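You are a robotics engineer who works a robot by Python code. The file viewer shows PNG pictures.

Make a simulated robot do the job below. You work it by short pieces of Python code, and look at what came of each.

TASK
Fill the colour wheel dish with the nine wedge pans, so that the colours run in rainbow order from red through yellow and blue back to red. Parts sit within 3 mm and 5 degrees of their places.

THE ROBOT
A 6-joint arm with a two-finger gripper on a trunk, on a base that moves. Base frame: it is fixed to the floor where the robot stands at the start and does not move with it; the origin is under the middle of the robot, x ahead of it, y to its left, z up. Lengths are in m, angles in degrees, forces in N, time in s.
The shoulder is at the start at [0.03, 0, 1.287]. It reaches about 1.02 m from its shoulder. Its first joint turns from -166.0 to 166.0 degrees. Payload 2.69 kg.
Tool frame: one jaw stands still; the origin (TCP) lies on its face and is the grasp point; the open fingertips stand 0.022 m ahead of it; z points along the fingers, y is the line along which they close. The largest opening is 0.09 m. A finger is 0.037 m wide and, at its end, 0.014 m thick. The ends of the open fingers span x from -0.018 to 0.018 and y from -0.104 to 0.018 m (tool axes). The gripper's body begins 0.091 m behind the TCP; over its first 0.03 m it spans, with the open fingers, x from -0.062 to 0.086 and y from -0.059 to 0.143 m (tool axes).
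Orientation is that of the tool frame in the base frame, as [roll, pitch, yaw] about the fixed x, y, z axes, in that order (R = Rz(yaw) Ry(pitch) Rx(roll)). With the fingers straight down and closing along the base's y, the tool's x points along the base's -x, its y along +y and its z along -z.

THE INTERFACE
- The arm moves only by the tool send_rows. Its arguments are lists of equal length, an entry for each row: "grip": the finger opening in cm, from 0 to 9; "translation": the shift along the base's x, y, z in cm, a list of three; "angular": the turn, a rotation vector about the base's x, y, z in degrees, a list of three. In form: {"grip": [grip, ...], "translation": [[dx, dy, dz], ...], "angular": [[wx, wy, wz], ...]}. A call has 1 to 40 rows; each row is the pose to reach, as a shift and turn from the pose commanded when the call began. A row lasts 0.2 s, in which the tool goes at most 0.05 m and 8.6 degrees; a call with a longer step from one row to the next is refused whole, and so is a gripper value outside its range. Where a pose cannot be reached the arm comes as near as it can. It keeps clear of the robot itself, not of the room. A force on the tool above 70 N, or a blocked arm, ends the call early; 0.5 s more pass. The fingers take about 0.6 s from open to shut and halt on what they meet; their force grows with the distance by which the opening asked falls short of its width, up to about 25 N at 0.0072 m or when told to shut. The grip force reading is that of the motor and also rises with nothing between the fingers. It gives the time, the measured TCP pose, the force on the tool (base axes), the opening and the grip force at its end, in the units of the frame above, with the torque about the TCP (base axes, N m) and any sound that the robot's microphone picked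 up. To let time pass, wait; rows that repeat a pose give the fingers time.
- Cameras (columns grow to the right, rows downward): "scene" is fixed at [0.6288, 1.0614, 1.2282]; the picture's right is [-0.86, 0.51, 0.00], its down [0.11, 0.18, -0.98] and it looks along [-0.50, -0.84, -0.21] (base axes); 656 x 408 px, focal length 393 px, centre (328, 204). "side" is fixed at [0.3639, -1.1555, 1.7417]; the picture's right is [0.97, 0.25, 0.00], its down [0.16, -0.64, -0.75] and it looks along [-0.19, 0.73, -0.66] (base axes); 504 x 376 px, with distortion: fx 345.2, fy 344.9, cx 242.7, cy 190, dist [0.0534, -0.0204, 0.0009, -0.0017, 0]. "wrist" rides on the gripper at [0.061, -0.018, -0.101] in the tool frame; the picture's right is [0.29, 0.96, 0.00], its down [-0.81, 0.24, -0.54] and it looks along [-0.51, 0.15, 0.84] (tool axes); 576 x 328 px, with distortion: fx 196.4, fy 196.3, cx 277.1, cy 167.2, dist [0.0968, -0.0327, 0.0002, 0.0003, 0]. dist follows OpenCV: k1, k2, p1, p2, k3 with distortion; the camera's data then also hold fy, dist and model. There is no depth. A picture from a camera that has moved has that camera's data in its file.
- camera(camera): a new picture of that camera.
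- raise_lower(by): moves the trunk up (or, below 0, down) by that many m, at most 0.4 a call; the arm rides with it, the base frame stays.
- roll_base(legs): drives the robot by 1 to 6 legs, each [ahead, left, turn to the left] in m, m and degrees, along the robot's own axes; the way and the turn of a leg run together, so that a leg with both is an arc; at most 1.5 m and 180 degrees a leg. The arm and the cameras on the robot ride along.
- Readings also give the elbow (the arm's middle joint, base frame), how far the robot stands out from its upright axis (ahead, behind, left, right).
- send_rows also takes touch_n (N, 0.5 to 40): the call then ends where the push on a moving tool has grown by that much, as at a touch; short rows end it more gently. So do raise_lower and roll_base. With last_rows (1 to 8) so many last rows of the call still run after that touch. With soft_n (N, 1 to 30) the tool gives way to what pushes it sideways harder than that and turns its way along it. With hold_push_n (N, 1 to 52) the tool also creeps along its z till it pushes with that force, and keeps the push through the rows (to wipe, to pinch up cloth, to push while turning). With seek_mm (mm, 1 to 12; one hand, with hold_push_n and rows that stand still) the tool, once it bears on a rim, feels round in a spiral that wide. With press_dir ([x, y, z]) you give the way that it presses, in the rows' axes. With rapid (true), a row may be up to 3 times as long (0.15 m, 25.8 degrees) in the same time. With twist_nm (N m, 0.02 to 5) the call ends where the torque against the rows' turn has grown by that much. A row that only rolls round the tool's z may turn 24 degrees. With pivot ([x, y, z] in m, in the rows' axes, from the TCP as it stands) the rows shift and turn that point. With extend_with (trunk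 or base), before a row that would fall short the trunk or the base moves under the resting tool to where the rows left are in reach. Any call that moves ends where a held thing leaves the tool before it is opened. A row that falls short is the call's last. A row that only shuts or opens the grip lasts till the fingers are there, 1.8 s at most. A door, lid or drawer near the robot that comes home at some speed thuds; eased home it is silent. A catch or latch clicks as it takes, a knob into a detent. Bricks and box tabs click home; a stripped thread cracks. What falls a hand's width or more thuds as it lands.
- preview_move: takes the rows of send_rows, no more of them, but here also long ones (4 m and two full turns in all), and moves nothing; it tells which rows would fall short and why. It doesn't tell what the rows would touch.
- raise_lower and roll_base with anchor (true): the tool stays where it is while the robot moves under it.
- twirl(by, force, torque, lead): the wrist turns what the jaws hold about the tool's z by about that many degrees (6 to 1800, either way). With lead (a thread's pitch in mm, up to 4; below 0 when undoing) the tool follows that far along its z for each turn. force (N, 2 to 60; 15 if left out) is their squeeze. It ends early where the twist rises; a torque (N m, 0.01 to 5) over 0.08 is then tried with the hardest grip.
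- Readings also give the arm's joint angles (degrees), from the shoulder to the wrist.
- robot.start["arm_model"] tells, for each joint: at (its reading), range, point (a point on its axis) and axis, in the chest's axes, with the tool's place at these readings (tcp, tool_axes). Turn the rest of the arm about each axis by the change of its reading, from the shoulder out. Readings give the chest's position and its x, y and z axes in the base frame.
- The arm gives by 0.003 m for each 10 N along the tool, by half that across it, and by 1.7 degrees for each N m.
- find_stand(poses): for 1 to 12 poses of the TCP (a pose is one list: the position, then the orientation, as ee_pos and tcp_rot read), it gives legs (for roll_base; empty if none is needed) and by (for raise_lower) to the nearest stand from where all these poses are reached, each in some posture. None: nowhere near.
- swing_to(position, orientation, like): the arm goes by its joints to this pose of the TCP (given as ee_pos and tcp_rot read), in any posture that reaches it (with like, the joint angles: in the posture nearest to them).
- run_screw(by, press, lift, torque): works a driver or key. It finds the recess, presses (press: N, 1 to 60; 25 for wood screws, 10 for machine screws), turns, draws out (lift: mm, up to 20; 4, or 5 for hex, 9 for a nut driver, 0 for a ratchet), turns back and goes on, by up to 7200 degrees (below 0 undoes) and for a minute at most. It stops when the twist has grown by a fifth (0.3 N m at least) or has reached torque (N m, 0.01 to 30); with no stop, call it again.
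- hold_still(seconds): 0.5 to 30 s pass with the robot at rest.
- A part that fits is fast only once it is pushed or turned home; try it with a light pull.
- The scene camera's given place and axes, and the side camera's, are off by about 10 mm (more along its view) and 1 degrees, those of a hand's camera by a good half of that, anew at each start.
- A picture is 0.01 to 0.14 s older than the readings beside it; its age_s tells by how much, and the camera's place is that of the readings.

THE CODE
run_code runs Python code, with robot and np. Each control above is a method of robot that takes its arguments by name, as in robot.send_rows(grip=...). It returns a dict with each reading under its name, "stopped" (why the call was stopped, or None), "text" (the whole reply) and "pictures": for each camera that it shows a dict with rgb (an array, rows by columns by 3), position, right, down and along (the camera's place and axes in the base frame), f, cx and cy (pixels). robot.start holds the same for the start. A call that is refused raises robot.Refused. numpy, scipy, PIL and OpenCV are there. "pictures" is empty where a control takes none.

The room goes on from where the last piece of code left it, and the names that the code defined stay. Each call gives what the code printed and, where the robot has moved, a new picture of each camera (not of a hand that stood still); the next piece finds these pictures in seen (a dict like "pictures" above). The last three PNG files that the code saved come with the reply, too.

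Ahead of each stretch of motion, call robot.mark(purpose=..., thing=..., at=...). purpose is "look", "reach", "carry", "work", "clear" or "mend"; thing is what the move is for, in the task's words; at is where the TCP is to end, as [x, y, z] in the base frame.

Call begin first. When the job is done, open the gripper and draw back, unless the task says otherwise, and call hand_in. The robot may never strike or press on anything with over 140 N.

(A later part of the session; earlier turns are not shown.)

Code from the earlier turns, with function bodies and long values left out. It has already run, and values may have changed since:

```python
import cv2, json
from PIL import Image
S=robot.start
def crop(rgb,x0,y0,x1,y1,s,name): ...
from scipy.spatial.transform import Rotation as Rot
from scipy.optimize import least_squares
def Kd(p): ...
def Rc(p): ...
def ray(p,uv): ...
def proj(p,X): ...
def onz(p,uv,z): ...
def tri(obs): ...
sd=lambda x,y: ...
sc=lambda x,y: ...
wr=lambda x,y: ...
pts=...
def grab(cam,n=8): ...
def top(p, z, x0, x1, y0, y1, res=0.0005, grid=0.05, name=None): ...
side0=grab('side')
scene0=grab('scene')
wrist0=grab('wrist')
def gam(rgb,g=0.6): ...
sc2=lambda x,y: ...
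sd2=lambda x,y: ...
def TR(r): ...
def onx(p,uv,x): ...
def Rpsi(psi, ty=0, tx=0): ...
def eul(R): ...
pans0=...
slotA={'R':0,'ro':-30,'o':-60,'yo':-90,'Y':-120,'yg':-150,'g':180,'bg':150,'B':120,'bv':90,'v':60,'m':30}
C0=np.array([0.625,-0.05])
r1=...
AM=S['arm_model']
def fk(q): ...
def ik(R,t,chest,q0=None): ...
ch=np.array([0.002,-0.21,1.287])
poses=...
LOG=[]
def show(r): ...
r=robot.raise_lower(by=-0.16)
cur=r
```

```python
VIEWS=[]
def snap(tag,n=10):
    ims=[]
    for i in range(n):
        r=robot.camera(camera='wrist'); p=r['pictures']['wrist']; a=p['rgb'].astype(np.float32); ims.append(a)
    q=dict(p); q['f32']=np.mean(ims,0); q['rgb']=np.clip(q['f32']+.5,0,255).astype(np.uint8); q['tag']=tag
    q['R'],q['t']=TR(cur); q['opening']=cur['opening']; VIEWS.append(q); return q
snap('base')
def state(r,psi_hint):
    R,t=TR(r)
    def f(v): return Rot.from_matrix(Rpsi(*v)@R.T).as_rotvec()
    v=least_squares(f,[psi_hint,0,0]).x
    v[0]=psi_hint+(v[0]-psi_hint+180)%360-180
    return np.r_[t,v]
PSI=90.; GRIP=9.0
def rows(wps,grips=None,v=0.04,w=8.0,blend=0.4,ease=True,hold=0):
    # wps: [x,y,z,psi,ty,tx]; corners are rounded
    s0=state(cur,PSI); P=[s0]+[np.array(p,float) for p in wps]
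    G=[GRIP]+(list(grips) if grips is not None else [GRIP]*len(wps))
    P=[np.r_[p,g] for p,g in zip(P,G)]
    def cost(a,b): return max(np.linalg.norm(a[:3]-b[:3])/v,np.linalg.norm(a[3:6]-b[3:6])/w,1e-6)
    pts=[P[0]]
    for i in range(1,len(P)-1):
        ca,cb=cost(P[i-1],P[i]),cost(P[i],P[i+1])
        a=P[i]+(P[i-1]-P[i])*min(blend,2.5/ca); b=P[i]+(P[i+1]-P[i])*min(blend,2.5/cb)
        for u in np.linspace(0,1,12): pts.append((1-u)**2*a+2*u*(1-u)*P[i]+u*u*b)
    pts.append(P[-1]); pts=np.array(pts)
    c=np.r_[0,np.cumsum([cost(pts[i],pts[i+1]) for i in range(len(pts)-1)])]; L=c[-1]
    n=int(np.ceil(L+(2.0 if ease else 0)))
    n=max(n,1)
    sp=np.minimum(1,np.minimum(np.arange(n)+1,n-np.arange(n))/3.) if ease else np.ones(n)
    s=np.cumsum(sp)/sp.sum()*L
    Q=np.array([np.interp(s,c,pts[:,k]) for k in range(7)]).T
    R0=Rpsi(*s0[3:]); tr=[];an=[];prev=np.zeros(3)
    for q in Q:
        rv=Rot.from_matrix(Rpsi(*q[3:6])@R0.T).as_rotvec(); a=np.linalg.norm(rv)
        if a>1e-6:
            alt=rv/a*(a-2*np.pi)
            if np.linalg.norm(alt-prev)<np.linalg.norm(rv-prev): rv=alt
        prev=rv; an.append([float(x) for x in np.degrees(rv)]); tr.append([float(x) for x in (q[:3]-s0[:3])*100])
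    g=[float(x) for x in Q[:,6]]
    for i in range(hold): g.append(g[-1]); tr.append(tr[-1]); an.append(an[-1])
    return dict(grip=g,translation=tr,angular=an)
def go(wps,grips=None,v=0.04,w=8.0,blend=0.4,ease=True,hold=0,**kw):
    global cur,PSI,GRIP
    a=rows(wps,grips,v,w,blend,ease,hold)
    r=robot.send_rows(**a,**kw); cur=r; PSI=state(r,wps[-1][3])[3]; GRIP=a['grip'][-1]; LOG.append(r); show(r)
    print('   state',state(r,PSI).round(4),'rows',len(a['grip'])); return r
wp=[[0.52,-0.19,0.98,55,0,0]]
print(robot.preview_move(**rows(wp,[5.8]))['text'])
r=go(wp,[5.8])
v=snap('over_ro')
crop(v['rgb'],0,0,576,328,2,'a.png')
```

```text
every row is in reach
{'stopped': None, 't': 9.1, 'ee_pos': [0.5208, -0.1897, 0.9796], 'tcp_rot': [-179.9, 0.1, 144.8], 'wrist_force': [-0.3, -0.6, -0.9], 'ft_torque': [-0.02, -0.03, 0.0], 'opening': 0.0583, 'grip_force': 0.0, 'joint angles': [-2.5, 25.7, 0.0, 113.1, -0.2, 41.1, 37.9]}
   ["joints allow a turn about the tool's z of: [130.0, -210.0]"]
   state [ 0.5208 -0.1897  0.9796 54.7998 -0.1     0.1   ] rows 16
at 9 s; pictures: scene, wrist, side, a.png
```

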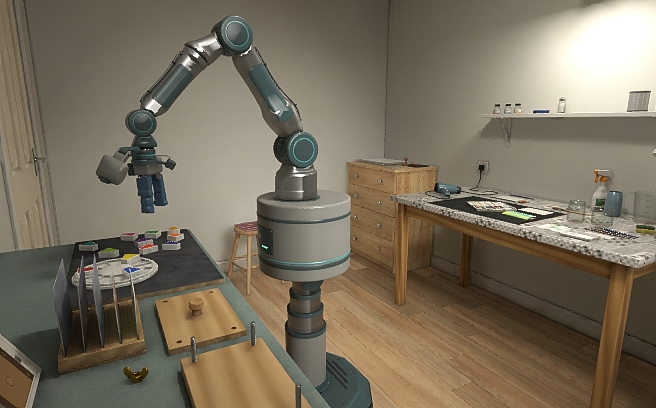

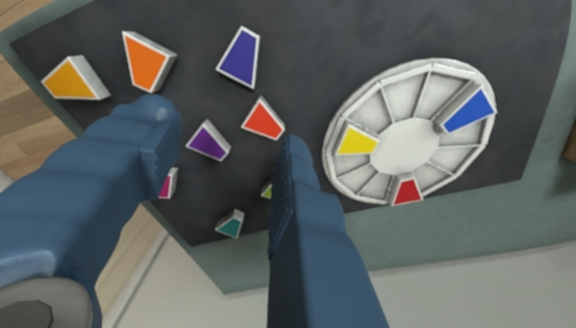

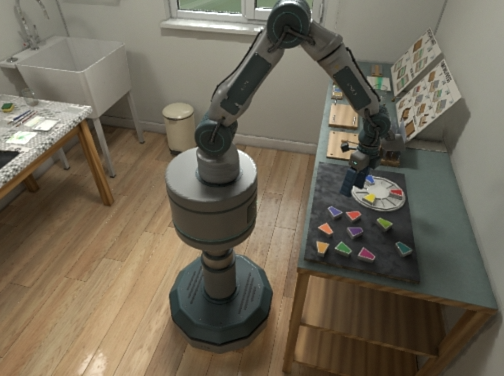

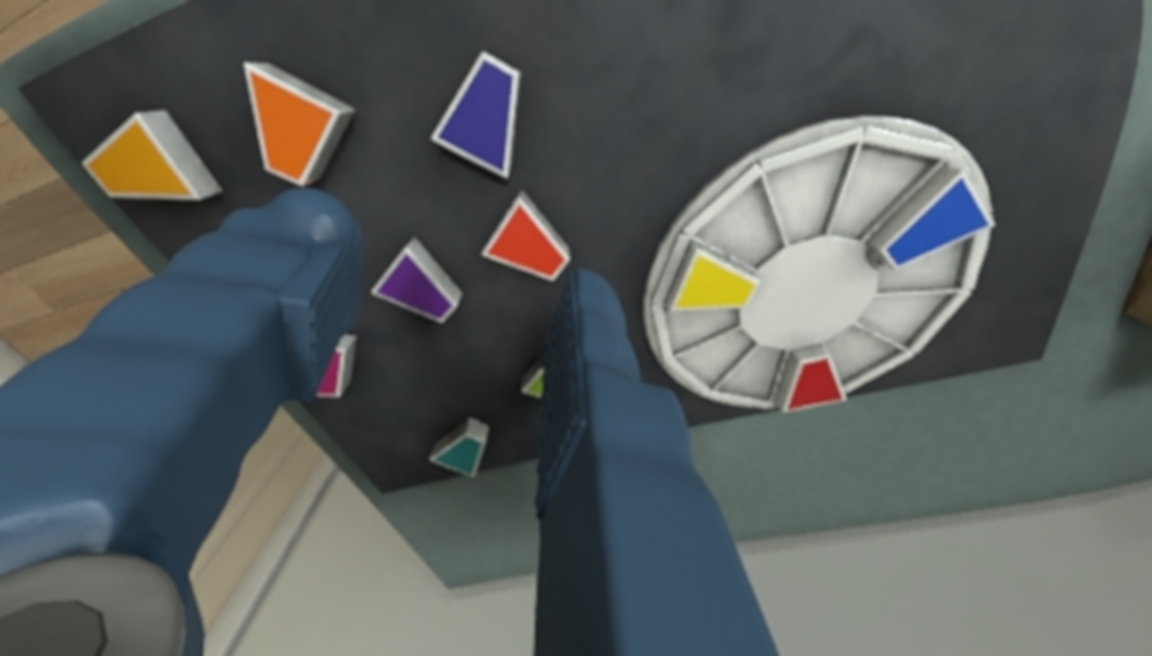

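```python
crop(v['rgb'],315,50,505,215,6,'a.png')
scn=grab('scene'); sde=grab('side')
crop(gam(scn['rgb']),120,160,185,220,14,'b.png')
crop(gam(v['rgb'],.6),90,80,320,270,5,'c.png')
```

```text
at 9 s; pictures: a.png, b.png, c.png
```

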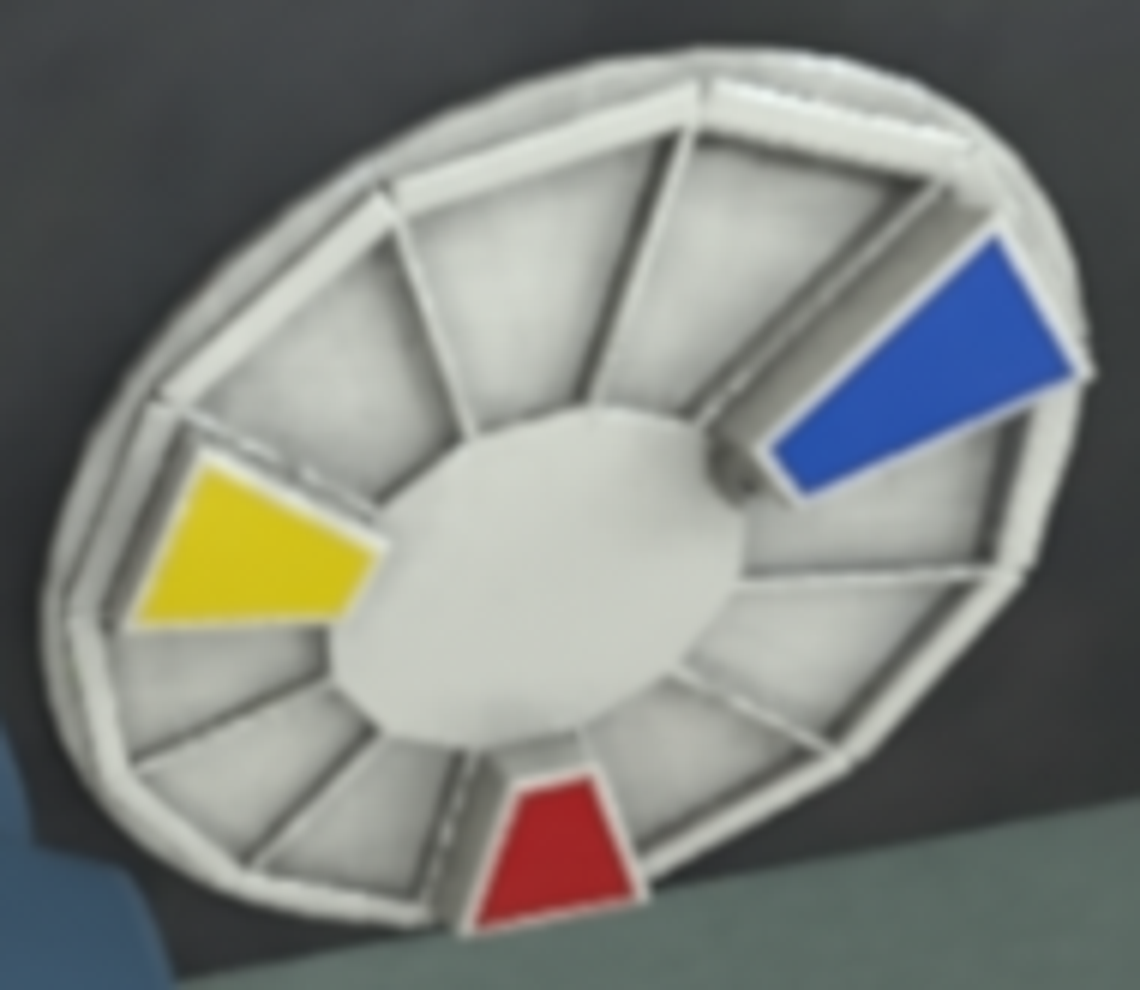

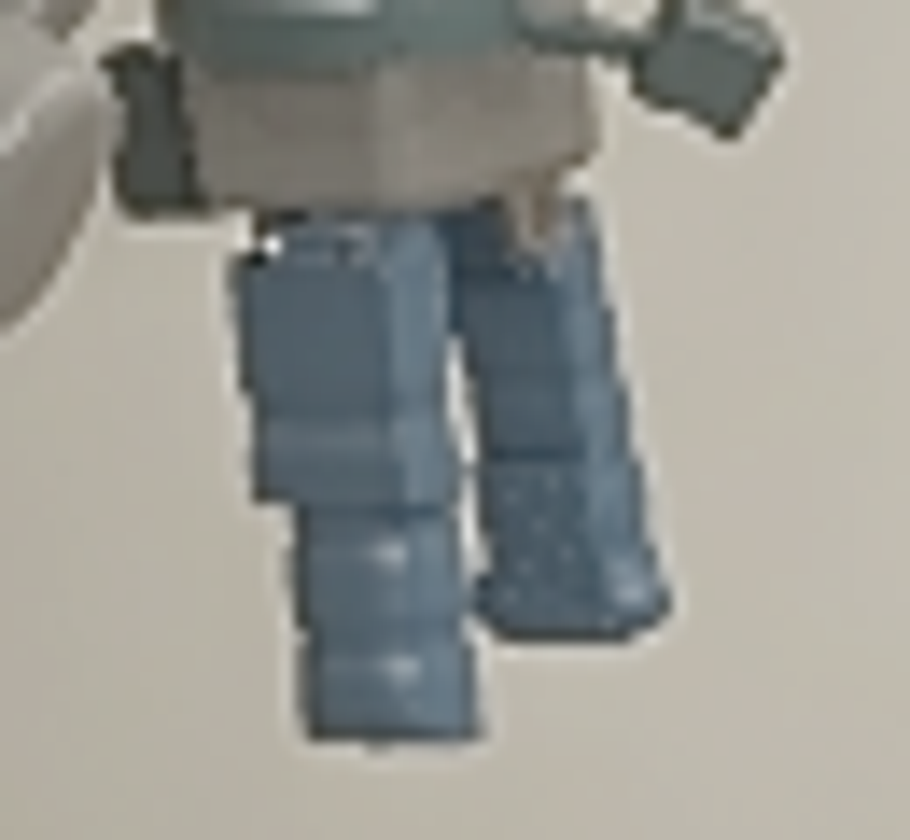

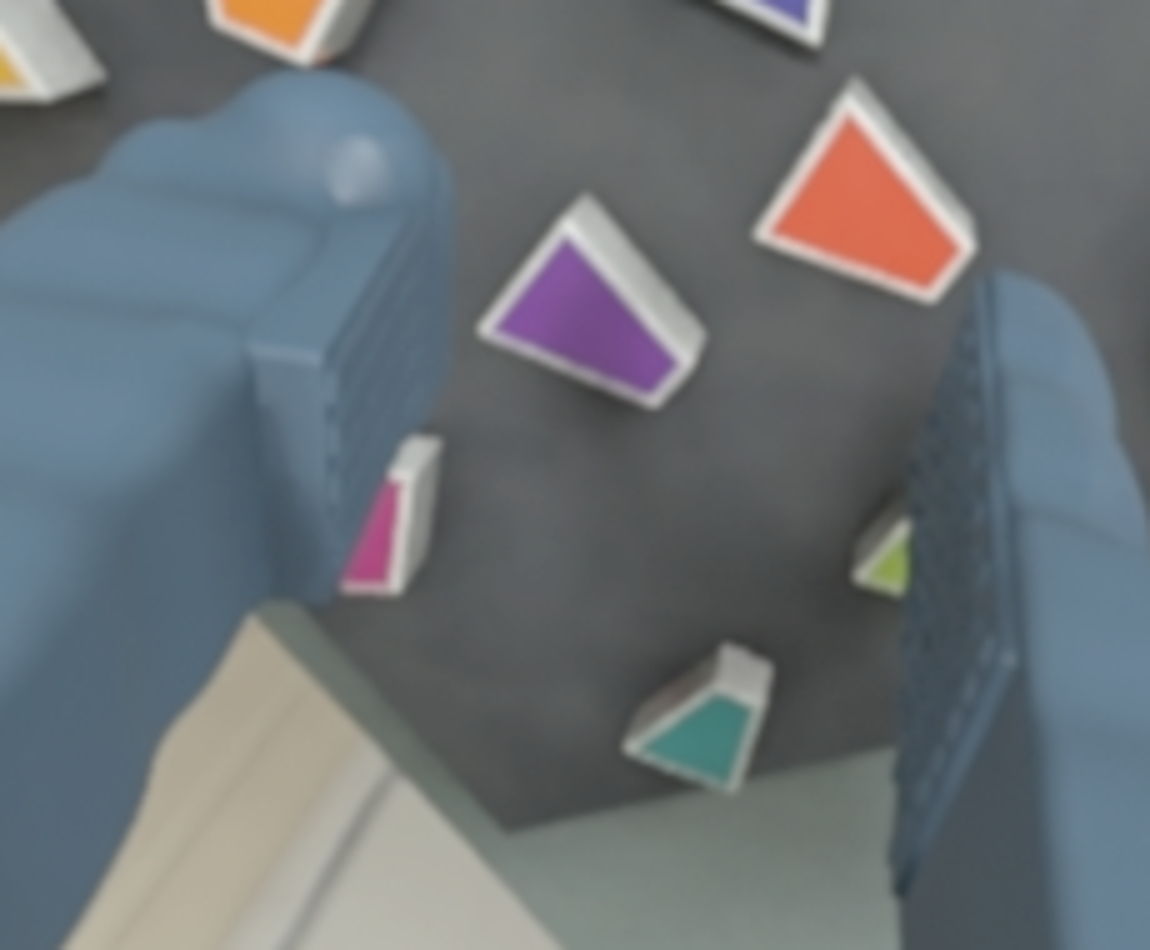

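```python
def camtool(q):
    c=dict(q); c['position']=q['R'].T@(q['position']-q['t'])
    for k in('right','down','along'): c[k]=q['R'].T@q[k]
    return c
for q in VIEWS: c=camtool(q); print(c['position'],c['right'],c['down'],c['along'])
cT=camtool(v)
A=lambda x,y:np.array([(x+.5)/4-.5,60+(y+.5)/4-.5]); B=lambda x,y:np.array([90+(x+.5)/5-.5,80+(y+.5)/5-.5])
o9=dict(nb=A(328,335),nf=A(348,198),fb=A(383,558),ff=A(417,358),bb=A(248,335))
o58=dict(nb=B(323,357),nf=B(405,210),fb=B(335,597),bb=B(253,347))
def rot2(p,h,a):
    d=np.array(p)-h; c,s=np.cos(a),np.sin(a); return h+np.array([c*d[0]+s*d[1],-s*d[0]+c*d[1]])
def res(x):
    h=x[:2]; a=x[2]; w=x[3]; b=x[4:6]; f=x[6:8]; bb=x[8:10]; out=[]
    for o,ang in((o9,0),(o58,a)):
        for k,(sx,p) in dict(nb=(1,b),nf=(1,f),fb=(-1,b),ff=(-1,f),bb=(1,bb)).items():
            if k in o: out+=list(proj(cT,np.r_[sx*w,rot2(p,h,ang)])[0]-o[k])
    return np.array(out)
s=least_squares(res,[-.04,-.09,.3,.015,-.07,-.04,-.09,-.01,-.08,-.04]); print(s.x,np.degrees(s.x[2]),s.fun.round(1))
x=s.x
for a in np.radians([0,np.degrees(x[2]),22,25,28,30,35,40,45,50]):
    b=rot2(x[4:6],x[:2],a); f=rot2(x[6:8],x[:2],a); print(np.degrees(a).round(1),b,f,np.degrees(np.arctan2(*(f-b))).round(1))
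# tips in the scene picture
for nm,X in dict(fix=[0,.007,.022],mov=[0,-.064,.022],mov2=[0,-.064,.012]).items():
    print(nm,(proj(scn,v['R']@np.array(X)+v['t'])[0]-[120,160]+.5)*14)
```

```text
[ 0.0619 -0.0191 -0.1021] [0.287  0.9579 0.0006] [-0.8089  0.2427 -0.5355] [-0.5131  0.1533  0.8446]
[ 0.0607 -0.0187 -0.1017] [ 0.2908  0.9568 -0.0002] [-0.8081  0.2455 -0.5355] [-0.5124  0.1559  0.8445]
[-0.0452 -0.0994  0.3048  0.012  -0.0722 -0.0386 -0.0888 -0.011  -0.0768 -0.0402] 17.463177038651317 [ 0.7  1.4  3.9 -2.5 -1.  -2.  -4.2  3.9 -0.  -0.3  0.6  1.6  0.4 -2.  -0.9 -0.7  0.   0.3]
0.0 [-0.0722 -0.0386] [-0.0888 -0.011 ] -31.0
17.5 [-0.0527 -0.0333] [-0.0602 -0.0019] -13.5
22.0 [-0.0474 -0.0329] [-0.0525 -0.0011] -9.0
25.0 [-0.044  -0.0329] [-0.0473 -0.0008] -6.0
28.0 [-0.0405 -0.0331] [-0.0421 -0.0008] -3.0
30.0 [-0.0382 -0.0333] [-0.0387 -0.001 ] -1.0
35.0 [-0.0324 -0.0341] [-0.0302 -0.0019] 4.0
40.0 [-0.0268 -0.0355] [-0.0217 -0.0036] 9.0
45.0 [-0.0213 -0.0373] [-0.0134 -0.006 ] 14.0
50.0 [-0.016  -0.0396] [-0.0054 -0.0091] 19.0
fix [350.777  757.3952]
mov [521.9746 682.8024]
mov2 [517.9078 639.0433]
at 9 s; pictures: none, as the robot has not moved
```

```python
from scipy.ndimage import map_coordinates
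def trap(x,y,phi,z,L,wn,ww):
    a=np.radians(phi); u=np.array([np.cos(a),np.sin(a),0]); n=np.array([-u[1],u[0],0]); c=np.array([x,y,z])
    return np.array([c+u*L/2+n*wn/2,c+u*L/2-n*wn/2,c-u*L/2-n*ww/2,c-u*L/2+n*ww/2])
def samp(img,uv):
    uv=np.asarray(uv); sh=uv.shape[:-1]; u=uv.reshape(-1,2)
    return np.stack([map_coordinates(img[...,k],[u[:,1],u[:,0]],order=1,mode='nearest') for k in range(3)],-1).reshape(sh+(3,))
def chroma(a): return a-a.mean(-1,keepdims=True)
def blob(q,uv,rad=30):
    img=q['f32']; ch=chroma(img); c=chroma(np.median(samp(img,np.array(uv)+np.array([[0,0],[1,0],[0,1],[-1,0],[0,-1]])),0))
    al=ch@c/(c@c); perp=np.linalg.norm(ch-al[...,None]*c,axis=-1)/np.linalg.norm(c)
    m=((al>.55)&(perp<.35)).astype(np.uint8); n,lab=cv2.connectedComponents(m,connectivity=4)
    l=lab[int(round(uv[1])),int(round(uv[0]))]
    return (lab==l)&(m>0),c
def edges(q,C,cam=None,span=3.5,need_white=True):
    # C: 4 model corners (3D) ; returns list of (edge index, pixel)
    cam=cam or q; img=q['f32']; H,W=img.shape[:2]; P=proj(cam,C); ctr=P.mean(0)
    ins=samp(img,np.array([ctr+(p-ctr)*.3 for p in P]+[ctr])); col=np.median(ins,0); c=chroma(col); out=[]
    for e in range(4):
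        a,b=C[e],C[(e+1)%4]; ln=np.linalg.norm(P[e]-P[(e+1)%4]); m=min(.35,2.5/max(ln,1e-3)+.05)
        for t in np.linspace(m,1-m,max(2,min(12,int(ln/2.5)))):
            p,p2=proj(cam,[a+(b-a)*t,a+(b-a)*(t+.01)]); d=(p2-p)/np.linalg.norm(p2-p); n=np.array([-d[1],d[0]])
            if n@(p-ctr)<0: n=-n
            if not(5<p[0]<W-6 and 5<p[1]<H-6): continue
            s=np.arange(-span,span+2.01,.25); rgb=samp(img,p+s[:,None]*n); al=chroma(rgb)@c/(c@c)
            top_=al[:4].mean()
            if top_<.7 or top_>1.3: continue
            al=al/top_; k=np.where((al[:-1]>=.5)&(al[1:]<.5))[0]
            if len(k)!=1: continue
            k=k[0]; s0=s[k]+.25*(al[k]-.5)/(al[k]-al[k+1])
            if abs(s0)>span-.5: continue
            o=samp(img,p+(s0+np.array([1.,1.5,2.]))[:,None]*n)
            if need_white and o.min(1).max()<max(col.min()+35,95): continue
            out.append((e,p+s0*n))
    return out
def edge_res(cam,C,obs):
    # pixel distance of observed points from the model edges
    if not obs: return np.zeros(0)
    e=np.array([o[0] for o in obs]); r=ray(cam,[o[1] for o in obs]); D=C-cam['position']
    N=np.cross(D,np.roll(D,-1,0)); N/=np.linalg.norm(N,axis=1,keepdims=True)
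    cz=r@Rc(cam)[:,2]
    return (N[e]*r).sum(1)*cam['f']/cz
def initfit(q,k,z,pose,shape,cam=None,uv=None):
    cam=cam or q
    uv=proj(cam,[pose[0],pose[1],z])[0] if uv is None else uv
    m,c=blob(q,uv); yy,xx=np.nonzero(m); X=onz(cam,np.c_[xx,yy],z)
    cnt=max(cv2.findContours(m.astype(np.uint8),cv2.RETR_EXTERNAL,cv2.CHAIN_APPROX_NONE)[0],key=len).reshape(-1,2)
    Xc=onz(cam,cnt,z)
    def f(p):
        C=trap(p[0],p[1],p[2],z,*shape)[:,:2]; d=[]
        for e in range(4):
            t=C[(e+1)%4]-C[e]; n=np.array([-t[1],t[0]])/np.linalg.norm(t); d.append((Xc[:,:2]-C[e])@n)
        return np.max(d,0)*1000+.4
    s=least_squares(f,[X[:,0].mean(),X[:,1].mean(),pose[2]],x_scale=[.001,.001,2],loss='soft_l1'); return s.x
def track(q,z,pose,shape,cam=None,free=False):
    cam=cam or q; p=np.r_[pose,shape]
    for it in range(3):
        ob=edges(q,trap(*p[:3],z,*p[3:]),cam)
        if len(ob)<6: return p,ob,9
        s=least_squares(lambda x:np.r_[edge_res(cam,trap(*x[:3],z,*x[3:]),ob),(x[3:]-shape)*(30 if free else 3000),(x[:2]-pose[:2])*10,(x[2]-pose[2])*.01],p,x_scale=[.001,.001,2,.001,.001,.001],loss='soft_l1',f_scale=.3); p=s.x
    return p,ob,np.sqrt(np.mean(s.fun[:len(ob)]**2))
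SH=np.array([.041,.015,.036])
seeds={'yo':(72,82),'o':(147,62),'bv':(241,60),'ro':(263,121),'v':(206,143),'bg':(230,226),'Y':(357,141),'B':(470,110),'R':(407,192)}
G0=dict(pans0); G0.update({'Y':(0,0,60),'B':(0,0,-60),'R':(0,0,180)})
OBS={}
for k,uv in seeds.items():
    z=.860 if k in 'RYB' else .853
    p=initfit(v,k,z,G0[k],SH,uv=np.array(uv,float)); p,ob,rm=track(v,z,p,SH,free=True); OBS[(1,k)]=ob; print(k,p,len(ob),round(rm,2))
top(v,0.845,0.50,0.74,-0.17,0.07,res=0.00025,name='a.png')
```

```text
yo [  0.4332  -0.3916 -93.7514   0.0398   0.0137   0.0356] 41 0.07
o [  0.4431  -0.3058 -44.4311   0.04     0.0139   0.0356] 42 0.05
bv [  0.4632  -0.2082 135.7998   0.0397   0.0136   0.0348] 42 0.04
ro [ 0.5355 -0.2102 35.4324  0.04    0.0139  0.0354] 39 0.05
v [ 0.5408 -0.288  28.9414  0.0392  0.0127  0.0341] 29 0.05
bg [  0.6878  -0.3269 126.1623   0.041    0.0152   0.0358] 10 0.05
Y [ 0.5928 -0.1092 59.5335  0.0403  0.0138  0.0356] 39 0.06
B [  0.594    0.0009 -60.7574   0.0404   0.0135   0.0354] 37 0.04
R [  0.6881  -0.0552 179.5291   0.0393   0.0139   0.0354] 32 0.06
at 9 s; pictures: a.png
```

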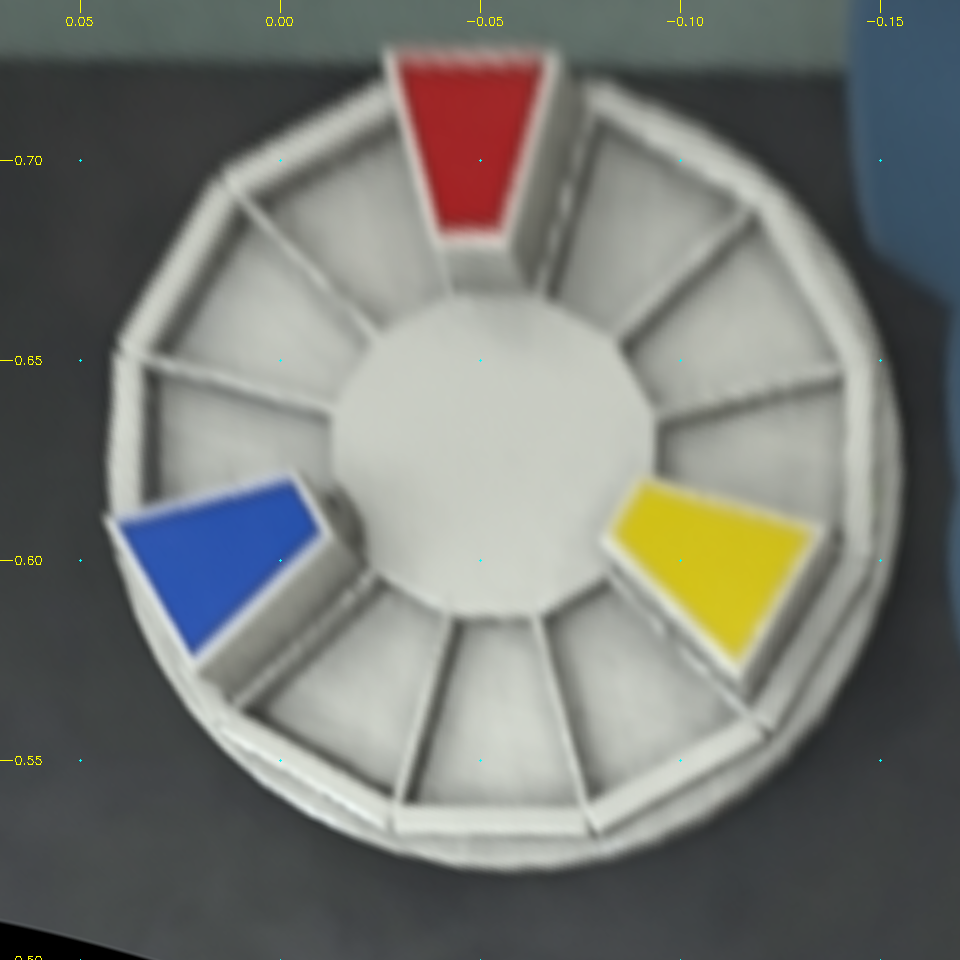

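```python
wrist0['R'],wrist0['t']=TR(S); wrist0['tag']='start'
VW={'start':wrist0,'base':VIEWS[0],'v1':VIEWS[1],'side':side0,'scene':scene0}
OB={('v1',k):o for (i,k),o in OBS.items()}
SH=np.array([.040,.0138,.0355])
POSE={}
for k,uv in seeds.items():
    z=.860 if k in 'RYB' else .853
    POSE[k]=track(v,z,initfit(v,k,z,G0[k],SH,uv=np.array(uv,float)),SH)[0][:3]
def addview(name,keys,seed=None,cam=None,zf=None,mx=.35):
    q=VW[name]
    for k in keys:
        z=zf(k) if zf else (.860 if k in 'RYB' else .853)
        try:
            p=POSE.get(k,np.array(G0[k],float))
            if seed is not None: p=initfit(q,k,z,p,SH,cam=cam,uv=np.array(seed[k],float))
            p,ob,rm=track(q,z,p,SH,cam=cam,free=seed is not None)
            print(name,k,p.round(4),len(ob),round(rm,2))
            if rm<mx: OB[(name,k)]=ob; POSE.setdefault(k,p[:3])
        except Exception as e: print(name,k,'fail',e)
sdseed={k:pts[k][0] for k in G0}
addview('side',G0,sdseed)
addview('start',['yo','g','m','bg','B'],{k:pts[k][2] for k in ['yo','g','m','bg','B']})
addview('base',['o','ro','bv','v'],{'o':(416,283),'ro':(428,314),'bv':(454,299),'v':(393,310)})
```

```text
side ro [ 0.5349 -0.1995 32.5488  0.04    0.0138  0.0355] 0 9
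side v [ 0.539  -0.2784 24.7613  0.04    0.0138  0.0355] 3 9
side bv [  0.4641  -0.1987 132.8416   0.04     0.0138   0.0355] 2 9
side o [  0.4435  -0.2958 -47.9457   0.04     0.0138   0.0355] 0 9
side yo [  0.4338  -0.383  -95.9073   0.04     0.0138   0.0355] 2 9
side g [  0.5016  -0.3664 -28.8726   0.04     0.0138   0.0355] 0 9
side m [  0.5743  -0.3732 -22.2778   0.04     0.0138   0.0355] 5 9
side yg [  0.6358  -0.2151 141.2594   0.04     0.0138   0.0355] 0 9
side bg [  0.6882  -0.3141 132.7623   0.038    0.014    0.0353] 6 0.02
side Y [ 0.5919 -0.0952 58.0842  0.0381  0.0136  0.0386] 4 9
side B [  0.59     0.0184 -61.7006   0.04     0.0138   0.0355] 5 9
side R [  0.6865  -0.0378 179.3403   0.0408   0.0167   0.0329] 7 0.06
start yo [  0.4324  -0.3911 -93.7722   0.0395   0.0137   0.0356] 12 0.03
start g [  0.5032  -0.3772 -25.5671   0.0407   0.016    0.0325] 10 0.05
start m [  0.5744  -0.3856 -23.9875   0.0392   0.0125   0.0338] 10 0.05
start bg [  0.6833  -0.3262 127.5281   0.0398   0.0139   0.0343] 7 0.1
start B [  0.5928   0.0001 -59.5037   0.0387   0.0182   0.031 ] 14 0.05
base o [  0.4428  -0.3053 -44.7923   0.04     0.0146   0.0347] 16 0.04
base ro [ 0.5335 -0.212  34.588   0.0393  0.0124  0.0369] 10 0.06
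base bv [  0.4635  -0.2071 136.1912   0.0396   0.0139   0.0354] 14 0.04
base v [ 0.5398 -0.2885 28.3208  0.0393  0.0124  0.0352] 13 0.02
at 9 s; pictures: none, as the robot has not moved
```

```python
for key in [k for k in OB if k[0]=='side']: del OB[key]
MOUNT=np.zeros(6); ZL=.853; ZD=.860; VC={}
CPOS=np.array([0.061,-0.0186,-0.1013]); 
RcT=Rot.from_matrix(np.array([Rc(camtool(VW[n])) for n in('start','base','v1')])).mean().as_matrix()
def corr(q,m=None,d=None):
    m=MOUNT if m is None else m; d=VC.get(q.get('name'),np.zeros(6)) if d is None else d
    R=Rc(q); Rt=R@RcT.T
    R2=Rot.from_rotvec(d[3:]).as_matrix()@Rt@Rot.from_rotvec(m[3:]).as_matrix()@RcT
    c=dict(q); c['position']=q['position']+Rt@m[:3]+d[:3]; c['right'],c['down'],c['along']=R2.T; return c
for n in VW: VW[n]['name']=n
def isdish(k): return k in 'RYB' or k.endswith('*')
def BA(sp=.0004,sr=.08,verbose=True,extra=None):
    global MOUNT,ZL,ZD,SH,VC
    ks=sorted({k for n,k in OB}); ns=sorted({n for n,k in OB})
    x0=np.r_[MOUNT,ZL,ZD,SH,np.concatenate([POSE[k] for k in ks]),np.concatenate([VC.get(n,np.zeros(6)) for n in ns])]
    sc_=np.r_[[.001]*3,[.003]*3,.001,.001,[.001]*3,np.tile([.001,.001,1],len(ks)),np.tile([.001]*3+[.003]*3,len(ns))]
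    def un(x): return x[:6],x[6],x[7],x[8:11],dict(zip(ks,x[11:11+3*len(ks)].reshape(-1,3))),dict(zip(ns,x[11+3*len(ks):].reshape(-1,6)))
    def f(x):
        m,zl,zd,sh,po,vc=un(x); out=[]; cams={n:corr(VW[n],m,vc[n]) for n in ns}
        for (n,k),ob in OB.items(): out.append(edge_res(cams[n],trap(*po[k],zd if isdish(k) else zl,*sh),ob)/.2)
        out+=[m[:3]/.004,m[3:]/np.radians(.6)]
        for n in ns:
            s_=4 if n=='start' else (2 if n=='base' else 1)
            out+=[vc[n][:3]/sp/s_,vc[n][3:]/np.radians(sr)/s_]
        if extra: out.append(extra(m))
        return np.concatenate(out)
    s=least_squares(f,x0,x_scale=sc_,loss='soft_l1',f_scale=2)
    MOUNT,ZL,ZD,SH,po,vc=un(s.x); POSE.update(po); VC.update(vc)
    sd_=np.sqrt(np.diag(np.linalg.inv(s.jac.T@s.jac)))
    if verbose:
        print('mount mm',MOUNT[:3]*1e3,'+-',sd_[:3]*1e3,'deg',np.degrees(MOUNT[3:]),'+-',np.degrees(sd_[3:6]))
        print('ZL,ZD',ZL,ZD,sd_[6:8],'SH',SH,'rms',np.sqrt(np.mean(s.fun**2))*.2)
        for k in ks: print('  ',k,POSE[k])
        for n in ns: print('  ',n,(VC[n][:3]*1e3).round(2),np.degrees(VC[n][3:]).round(2))
BA()
allw=np.mean([VW[n]['f32'] for n in('start','base','v1')],0).astype(np.uint8)
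im=Image.fromarray(gam(v['rgb'],.6)[125:275,255:335]).resize((640,1200),Image.BICUBIC); im=np.array(im)
cT=dict(v); cT['position']=CPOS; cT['right'],cT['down'],cT['along']=RcT.T
for w_,col in((.014,(255,0,0)),(.0185,(255,255,0))):
    P=(proj(cT,[[w_,0,.022],[-w_,0,.022],[-w_,0,-.05],[w_,0,-.05]])-[255,125]+.5)*8
    cv2.polylines(im,[P.astype(np.int32)],True,col,1)
Image.fromarray(im).save('a.png')
```

```text
mount mm [-1.0537  0.0316  0.0045] +- [3.728  3.3984 4.    ] deg [-0.0885 -0.3986  0.0164] +- [0.1127 0.1213 0.2507]
ZL,ZD 0.854338418788091 0.8637460334908345 [0.0042 0.0042] SH [0.0397 0.0137 0.035 ] rms 0.11880470774392762
   B [  0.5945  -0.0025 -60.5128]
   R [  0.6881  -0.0575 179.761 ]
   Y [ 0.5935 -0.1111 59.5573]
   bg [  0.69    -0.3278 127.6844]
   bv [  0.4658  -0.209  135.7793]
   g [  0.5067  -0.3777 -28.3209]
   m [  0.5791  -0.3859 -23.9944]
   o [  0.4457  -0.3061 -44.5787]
   ro [ 0.5378 -0.2111 35.3682]
   v [ 0.5434 -0.2889 28.2027]
   yo [  0.4359  -0.3915 -93.8254]
   base [ 0.07 -0.04  0.06] [-0.23 -0.02 -0.05]
   start [-0.22  0.41  0.56] [-0.19  0.06 -0.08]
   v1 [-0.   -0.02 -0.05] [ 0.05 -0.04  0.02]
at 9 s; pictures: a.png
```

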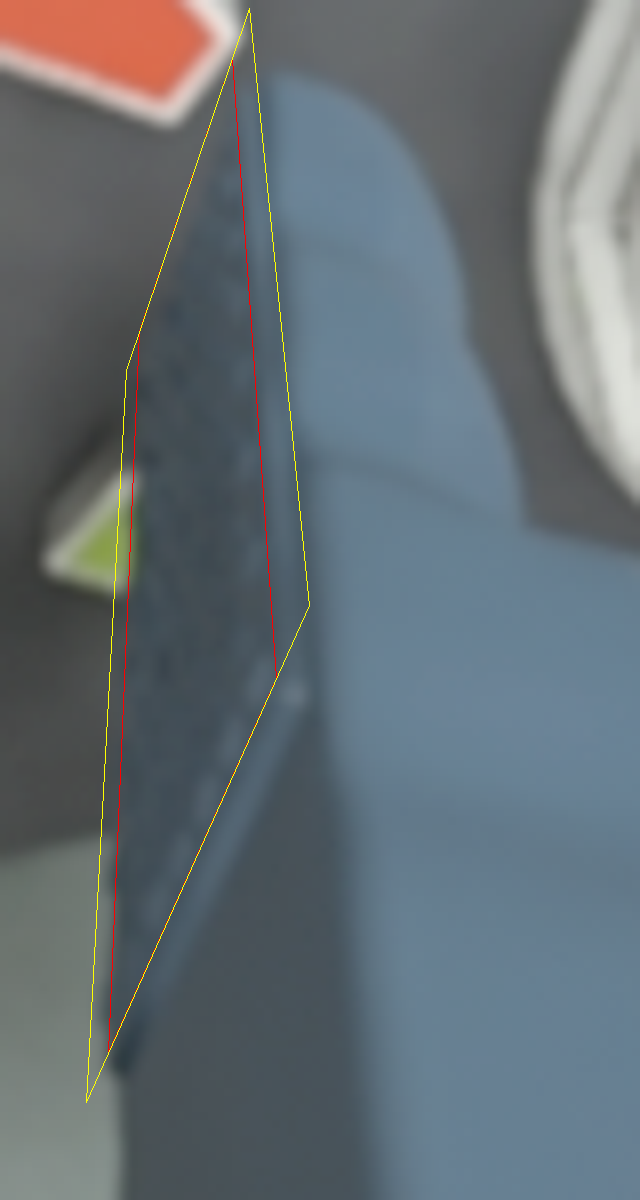

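```python
def overlay(q,lines,box,s,name,cam=None,g=1):
    cam=cam or corr(q); x0,y0,x1,y1=box
    im=np.array(Image.fromarray(gam(q['rgb'],g)[y0:y1,x0:x1]).resize(((x1-x0)*s,(y1-y0)*s),Image.BICUBIC))
    for X,col,closed in lines:
        X=np.array(X,float)
        if closed: X=np.r_[X,X[:1]]
        X=np.concatenate([np.linspace(X[i],X[i+1],6) for i in range(len(X)-1)])
        P=((proj(cam,X)-[x0,y0]+.5)*s-.5)*16
        cv2.polylines(im,[P.astype(np.int32)],False,col,1,cv2.LINE_AA,4)
    if name: Image.fromarray(im).save(name)
    return im
BW=.002
def outer(b=None):
    b=BW if b is None else b
    L,wn,ww=SH; t=(ww-wn)/2/L; k=np.sqrt(1+t*t); return np.array([L+2*b,wn+2*b*(k-t),ww+2*b*(k+t)])
def panlines(p,z,H):
    T=trap(*p,z,*outer()); Bm=T-[0,0,H]
    return [(T,(255,0,0),True),(Bm,(0,255,0),True)]
H=.020
L_=sum([panlines(POSE[k],ZL,H) for k in('yo','o','v','ro','bv')],[])
overlay(v,L_,(35,20,190,110),7,'a.png')
def dishfit():
    ks=['R','Y','B']
    def f(x): return np.concatenate([np.r_[(x[:2]+x[3]*np.array([np.cos(np.radians(x[2]+slotA[k])),np.sin(np.radians(x[2]+slotA[k]))])-POSE[k][:2])*1000,.3*((POSE[k][2]-x[2]-slotA[k])%360-180)] for k in ks])
    s=least_squares(f,[.625,-.057,0,.063]); print('dish',s.x,s.fun.round(2)); return s.x
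DISH=dishfit()
def ring(r,z,D=None):
    D=DISH if D is None else D
    a=np.radians(D[2]+15+30*np.arange(12)); return np.c_[D[0]+r/np.cos(np.radians(15))*np.cos(a),D[1]+r/np.cos(np.radians(15))*np.sin(a),np.full(12,z)]
def dishlines(zr,ri=.040,ro=.086,col=(255,0,0)):
    a,b=ring(ri,zr),ring(ro,zr); return [(a,col,True),(b,col,True)]+[([a[i],b[i]],col,False) for i in range(12)]
overlay(v,dishlines(ZD-H+.005)+[(trap(*POSE[k],ZD-H,*outer()),(0,160,0),True) for k in 'RYB'],(315,50,505,215),6,'b.png')
```

```text
dish [ 0.6254 -0.057  -0.4619  0.0627] [-0.01 -0.06  0.07  0.07  0.02  0.01 -0.06  0.04 -0.02]
at 9 s; pictures: a.png, b.png
```

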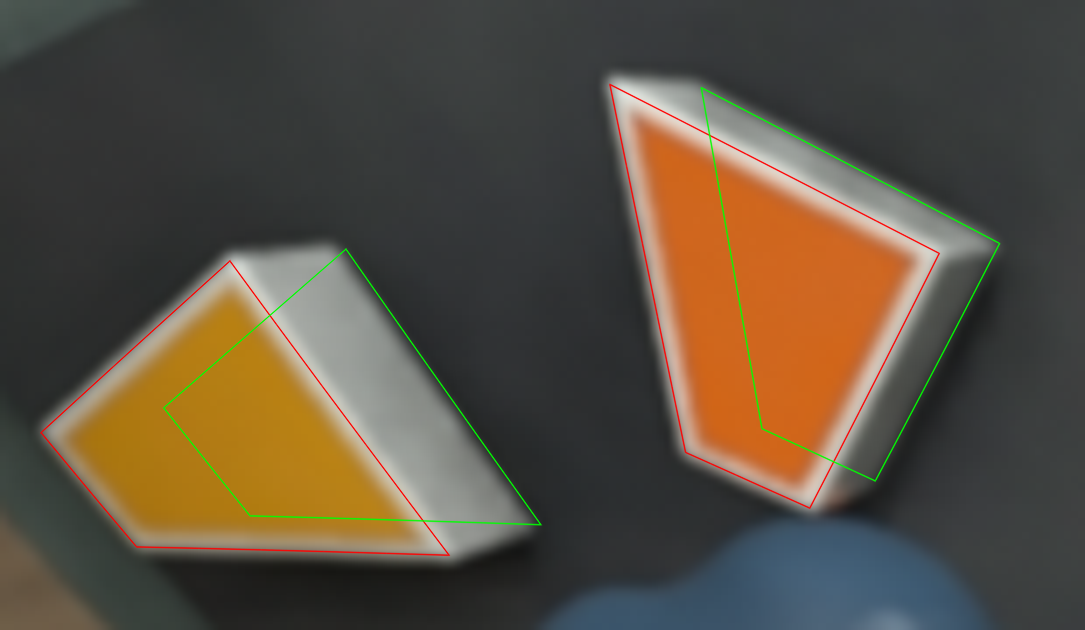

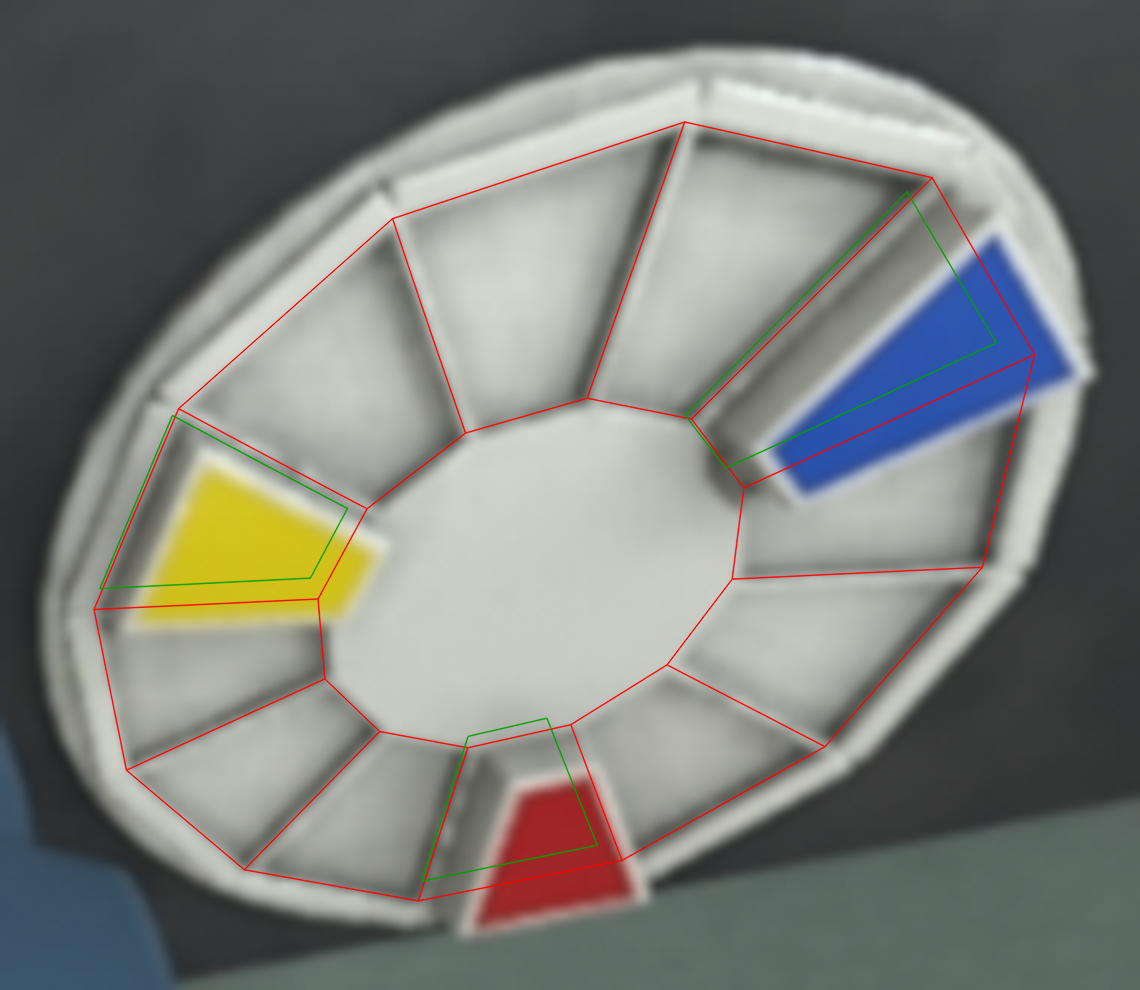

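```python
H=.018; BW=.0025
POSE['yg']=np.array([0.6395,-0.2275,139.])
def polydist(A,B):
    def pd(P,Q):
        d=1e9
        for i in range(len(Q)):
            a,b=Q[i],Q[(i+1)%len(Q)]; t=np.clip((P-a)@(b-a)/((b-a)@(b-a)),0,1); d=min(d,np.linalg.norm(P-a-t[:,None]*(b-a),axis=1).min())
        return d
    ar,_=cv2.intersectConvexConvex((A*1000).astype(np.float32),(B*1000).astype(np.float32))
    return -np.sqrt(ar)/1000 if ar>0 else min(pd(A,B),pd(B,A))
def foot(p,off,c=.009):
    a=np.radians(p[2]); u=np.array([np.cos(a),np.sin(a)]); n=np.array([-u[1],u[0]]); h=outer()[0]/2
    r=lambda u0,u1,w:np.array([p[:2]+u*uu+n*(off+nn) for uu,nn in((u0,-w),(u1,-w),(u1,w),(u0,w))])
    return r(h,h+.019,.0145),r(-h-c-.02,-h,.0185)
loose=['bv','v','m','ro','o','yo','yg','g','bg']
for k in loose:
    off=0 if k in('m','yo','bg') else .0035
    F=foot(POSE[k],off)
    print(k,[(j,i,round(polydist(f,trap(*POSE[j],0,*outer())[:,:2])*1000,1)) for j in loose if j!=k for i,f in enumerate(F) if polydist(f,trap(*POSE[j],0,*outer())[:,:2])<.014])
def slot(k):
    a=DISH[2]+slotA[k]; return np.array([DISH[0]+DISH[3]*np.cos(np.radians(a)),DISH[1]+DISH[3]*np.sin(np.radians(a)),a+180])
ch=np.array(cur['chest position'])
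for k in loose:
    tx=-17 if k in('m','yo','bg') else -10
    print(k,ik(Rpsi(POSE[k][2],0,tx),[*POSE[k][:2],.865],ch)[0].round(0),ik(Rpsi(slot(k)[2],0,tx),[*slot(k)[:2],.875],ch)[0].round(0))
crop(gam(side0['rgb'],.7),345,95,425,185,10,'a.png'); crop(gam(scene0['rgb'],.7),35,240,165,385,7,'b.png')
```

```text
bv [('ro', 1, np.float64(11.2))]
v []
m [('g', 1, np.float64(-4.5))]
ro [('bv', 1, np.float64(-0.4))]
o []
yo [('o', 1, np.float64(13.4))]
yg []
g [('m', 0, np.float64(4.6)), ('yo', 1, np.float64(1.8))]
bg []
bv [  4.  38.   0. 119.  13.  32. -60.] [ -23.   53.    0.   80.  -12.   51. -149.]
v [ 12.  39.  -0. 115.  20.  19.  32.] [ -21.   59.    0.   68.   -7.   61. -125.]
m [ 17.  42.  -0. 111. -10.  11. 107.] [ -17.   69.    0.   49.   -4.   79. -101.]
ro [  3.  38.  -0. 117.  21.  18.  32.] [ -8.  59.  -0.  68.   7.  61. -55.]
o [ 10.  33.   0. 132. -37.   9. 161.] [ -5.  54.   0.  80.  12.  51. -32.]
yo [ 15.  36.   0. 126. -49.  22. 215.] [ -2.  48.   0.  93.  27.  41. -18.]
yg [  4.  54.   0.  82.   8.  53. -58.] [-11.  40.   0. 110.   9.  21.  64.]
g [ 19.  38.  -0. 119.  -7.  14. 106.] [-17.  40.  -0. 110.  -8.  21. 115.]
bg [ 14.  66.  -0.  57.  11.  71. -56.] [-25.  42.   0. 107. -34.  25. 175.]
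at 9 s; pictures: a.png, b.png
```

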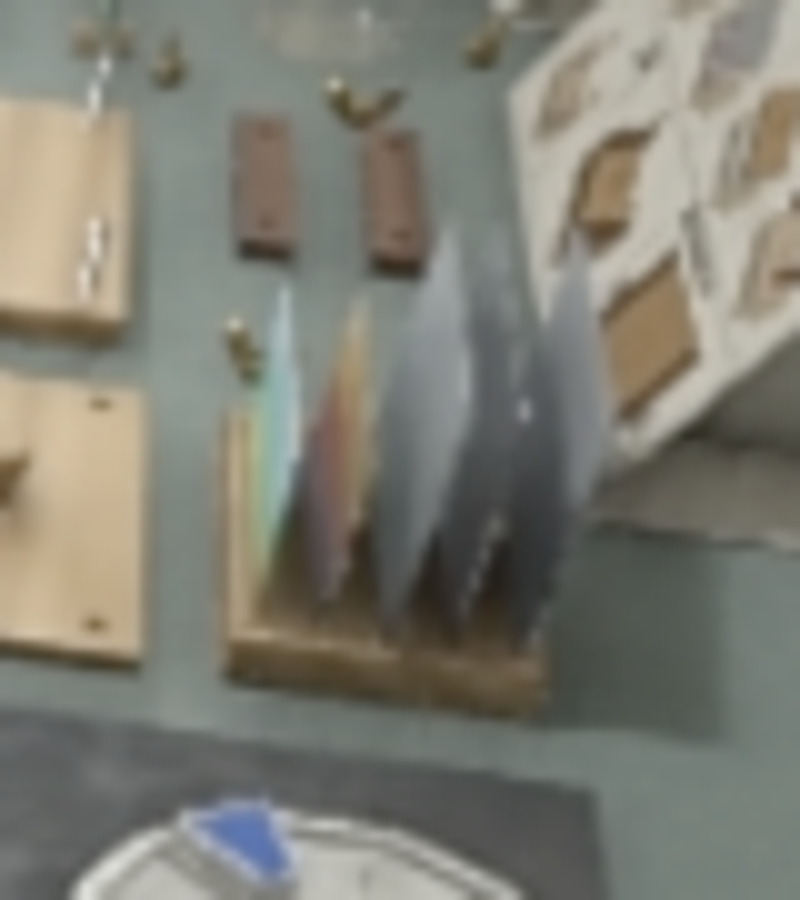

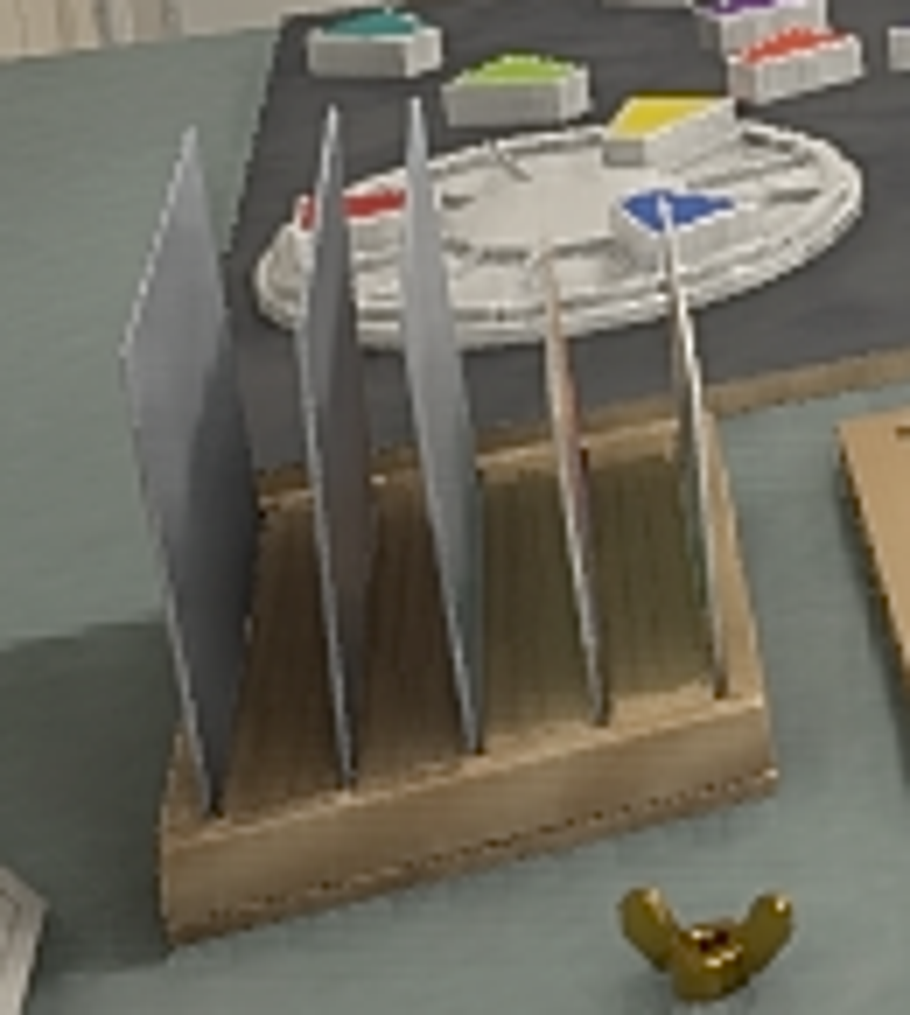

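```python
a_=lambda x,y:np.array([345+(x+.5)/10-.5,95+(y+.5)/10-.5]); b_=lambda x,y:np.array([35+(x+.5)/7-.5,240+(y+.5)/7-.5])
for u1,u2 in[((472,400),(415,98)),((612,425),(190,128)),((300,465),(665,198)),((225,635),(712,412))]: print(tri([(side0,a_(*u1)),(scene0,b_(*u2))]))
for dz in(-.10,-.17):
  ch2=ch+[0,0,dz]; print(dz)
  for k in loose:
    print(k,*[np.delete(ik(Rpsi(p[2],0,tx),[*p[:2],z],ch2)[0].round(0),2) for tx in(-9,-17) for p,z in((POSE[k],.865),(slot(k),.875))])
```

```text
(array([0.6551, 0.189 , 0.9696]), [array([-0.3,  0. ]), array([-0.7, -0.1])])
(array([0.7086, 0.1835, 0.9689]), [array([-0.3,  0.1]), array([-0.8, -0.1])])
(array([0.5967, 0.1903, 0.9283]), [array([-0.6, -0. ]), array([-1.2,  0. ])])
(array([0.5869, 0.1723, 0.8504]), [array([0.1, 0. ]), array([ 0.3, -0. ])])
-0.1
bv [  3.  25. 118.   9.  43. -56.] [ -23.   45.   79.   -9.   60. -152.] [  6.  29. 114.  14.  52. -61.] [ -26.   47.   76.  -17.   65. -146.]
v [ 11.  28. 113.  11.  32.  41.] [ -20.   51.   68.   -6.   69. -127.] [ 14.  26. 118.  28.  25.  24.] [ -22.   56.   59.  -10.   79. -124.]
m [ 17.  33. 104.  -2.  34.  98.] [ -16.   55.   60.   -2.   74. -102.] [ 17.  31. 110.  -5.  22. 101.] [ -17.   62.   48.   -3.   88. -102.]
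ro [  3.  27. 116.  11.  31.  43.] [ -8.  51.  67.   6.  69. -54.] [  5.  25. 120.  28.  24.  24.] [ -7.  56.  59.  11.  79. -56.]
o [ 10.  19. 130. -12.  24. 135.] [ -6.  45.  79.  10.  60. -29.] [  7.  17. 135. -36.  17. 160.] [ -3.  48.  76.  17.  66. -35.]
yo [ 20.  22. 124. -16.  32. 178.] [-5. 39. 91. 12. 50. -2.] [ 15.  23. 125. -32.  33. 195.] [ -2.  39.  92.  22.  50. -12.]
yg [  4.  45.  82.   6.  61. -56.] [-11.  30. 108.   5.  34.  68.] [  6.  49.  75.  10.  71. -59.] [-10.  28. 114.  14.  23.  58.]
g [ 19.  26. 117.  -3.  28. 102.] [-17.  30. 108.  -5.  34. 111.] [ 18.  24. 123. -10.  17. 110.] [-18.  28. 114. -14.  23. 121.]
bg [ 12.  53.  65.   6.  69. -53.] [-22.  33. 102. -11.  40. 150.] [ 14.  58.  56.  11.  79. -55.] [-25.  32. 106. -25.  35. 164.]
-0.17
bv [  3.  18. 116.   8.  53. -54.] [ -23.   41.   76.   -9.   67. -153.] [  6.  22. 111.  12.  61. -59.] [ -26.   43.   73.  -16.   73. -148.]
v [ 11.  22. 111.   9.  41.  44.] [ -20.   47.   64.   -6.   76. -128.] [ 14.  19. 115.  21.  34.  32.] [ -22.   52.   55.  -10.   86. -126.]
m [ 17.  27. 101.  -1.  43.  97.] [ -16.   51.   56.   -2.   82. -103.] [ 17.  24. 108.  -4.  31. 100.] [ -17.   59.   42.   -4.   96. -102.]
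ro [  3.  20. 113.   9.  40.  45.] [ -8.  47.  64.   6.  76. -53.] [  5.  18. 118.  21.  33.  33.] [ -7.  52.  55.  10.  86. -55.]
o [ 10.  11. 127.  -9.  35. 131.] [ -6.  41.  76.   9.  68. -28.] [  8.   8. 132. -22.  28. 145.] [ -3.  43.  72.  16.  73. -32.]
yo [ 20.  15. 121. -13.  43. 173.] [-5. 34. 88. 11. 58. -0.] [ 15.  15. 122. -25.  42. 187.] [-2. 34. 89. 20. 58. -9.]
yg [  4.  40.  79.   6.  69. -55.] [-11.  24. 105.   4.  43.  69.] [  6.  44.  72.  10.  78. -58.] [-10.  21. 111.  11.  32.  63.]
g [ 19.  19. 115.  -2.  38. 101.] [-17.  24. 105.  -4.  43. 110.] [ 18.  16. 121.  -6.  27. 106.] [-18.  21. 111. -10.  32. 116.]
bg [ 12.  49.  61.   6.  77. -52.] [-22.  28.  99.  -9.  48. 148.] [ 14.  55.  52.  11.  87. -53.] [-24.  26. 103. -20.  43. 159.]
at 9 s; pictures: none, as the robot has not moved
```

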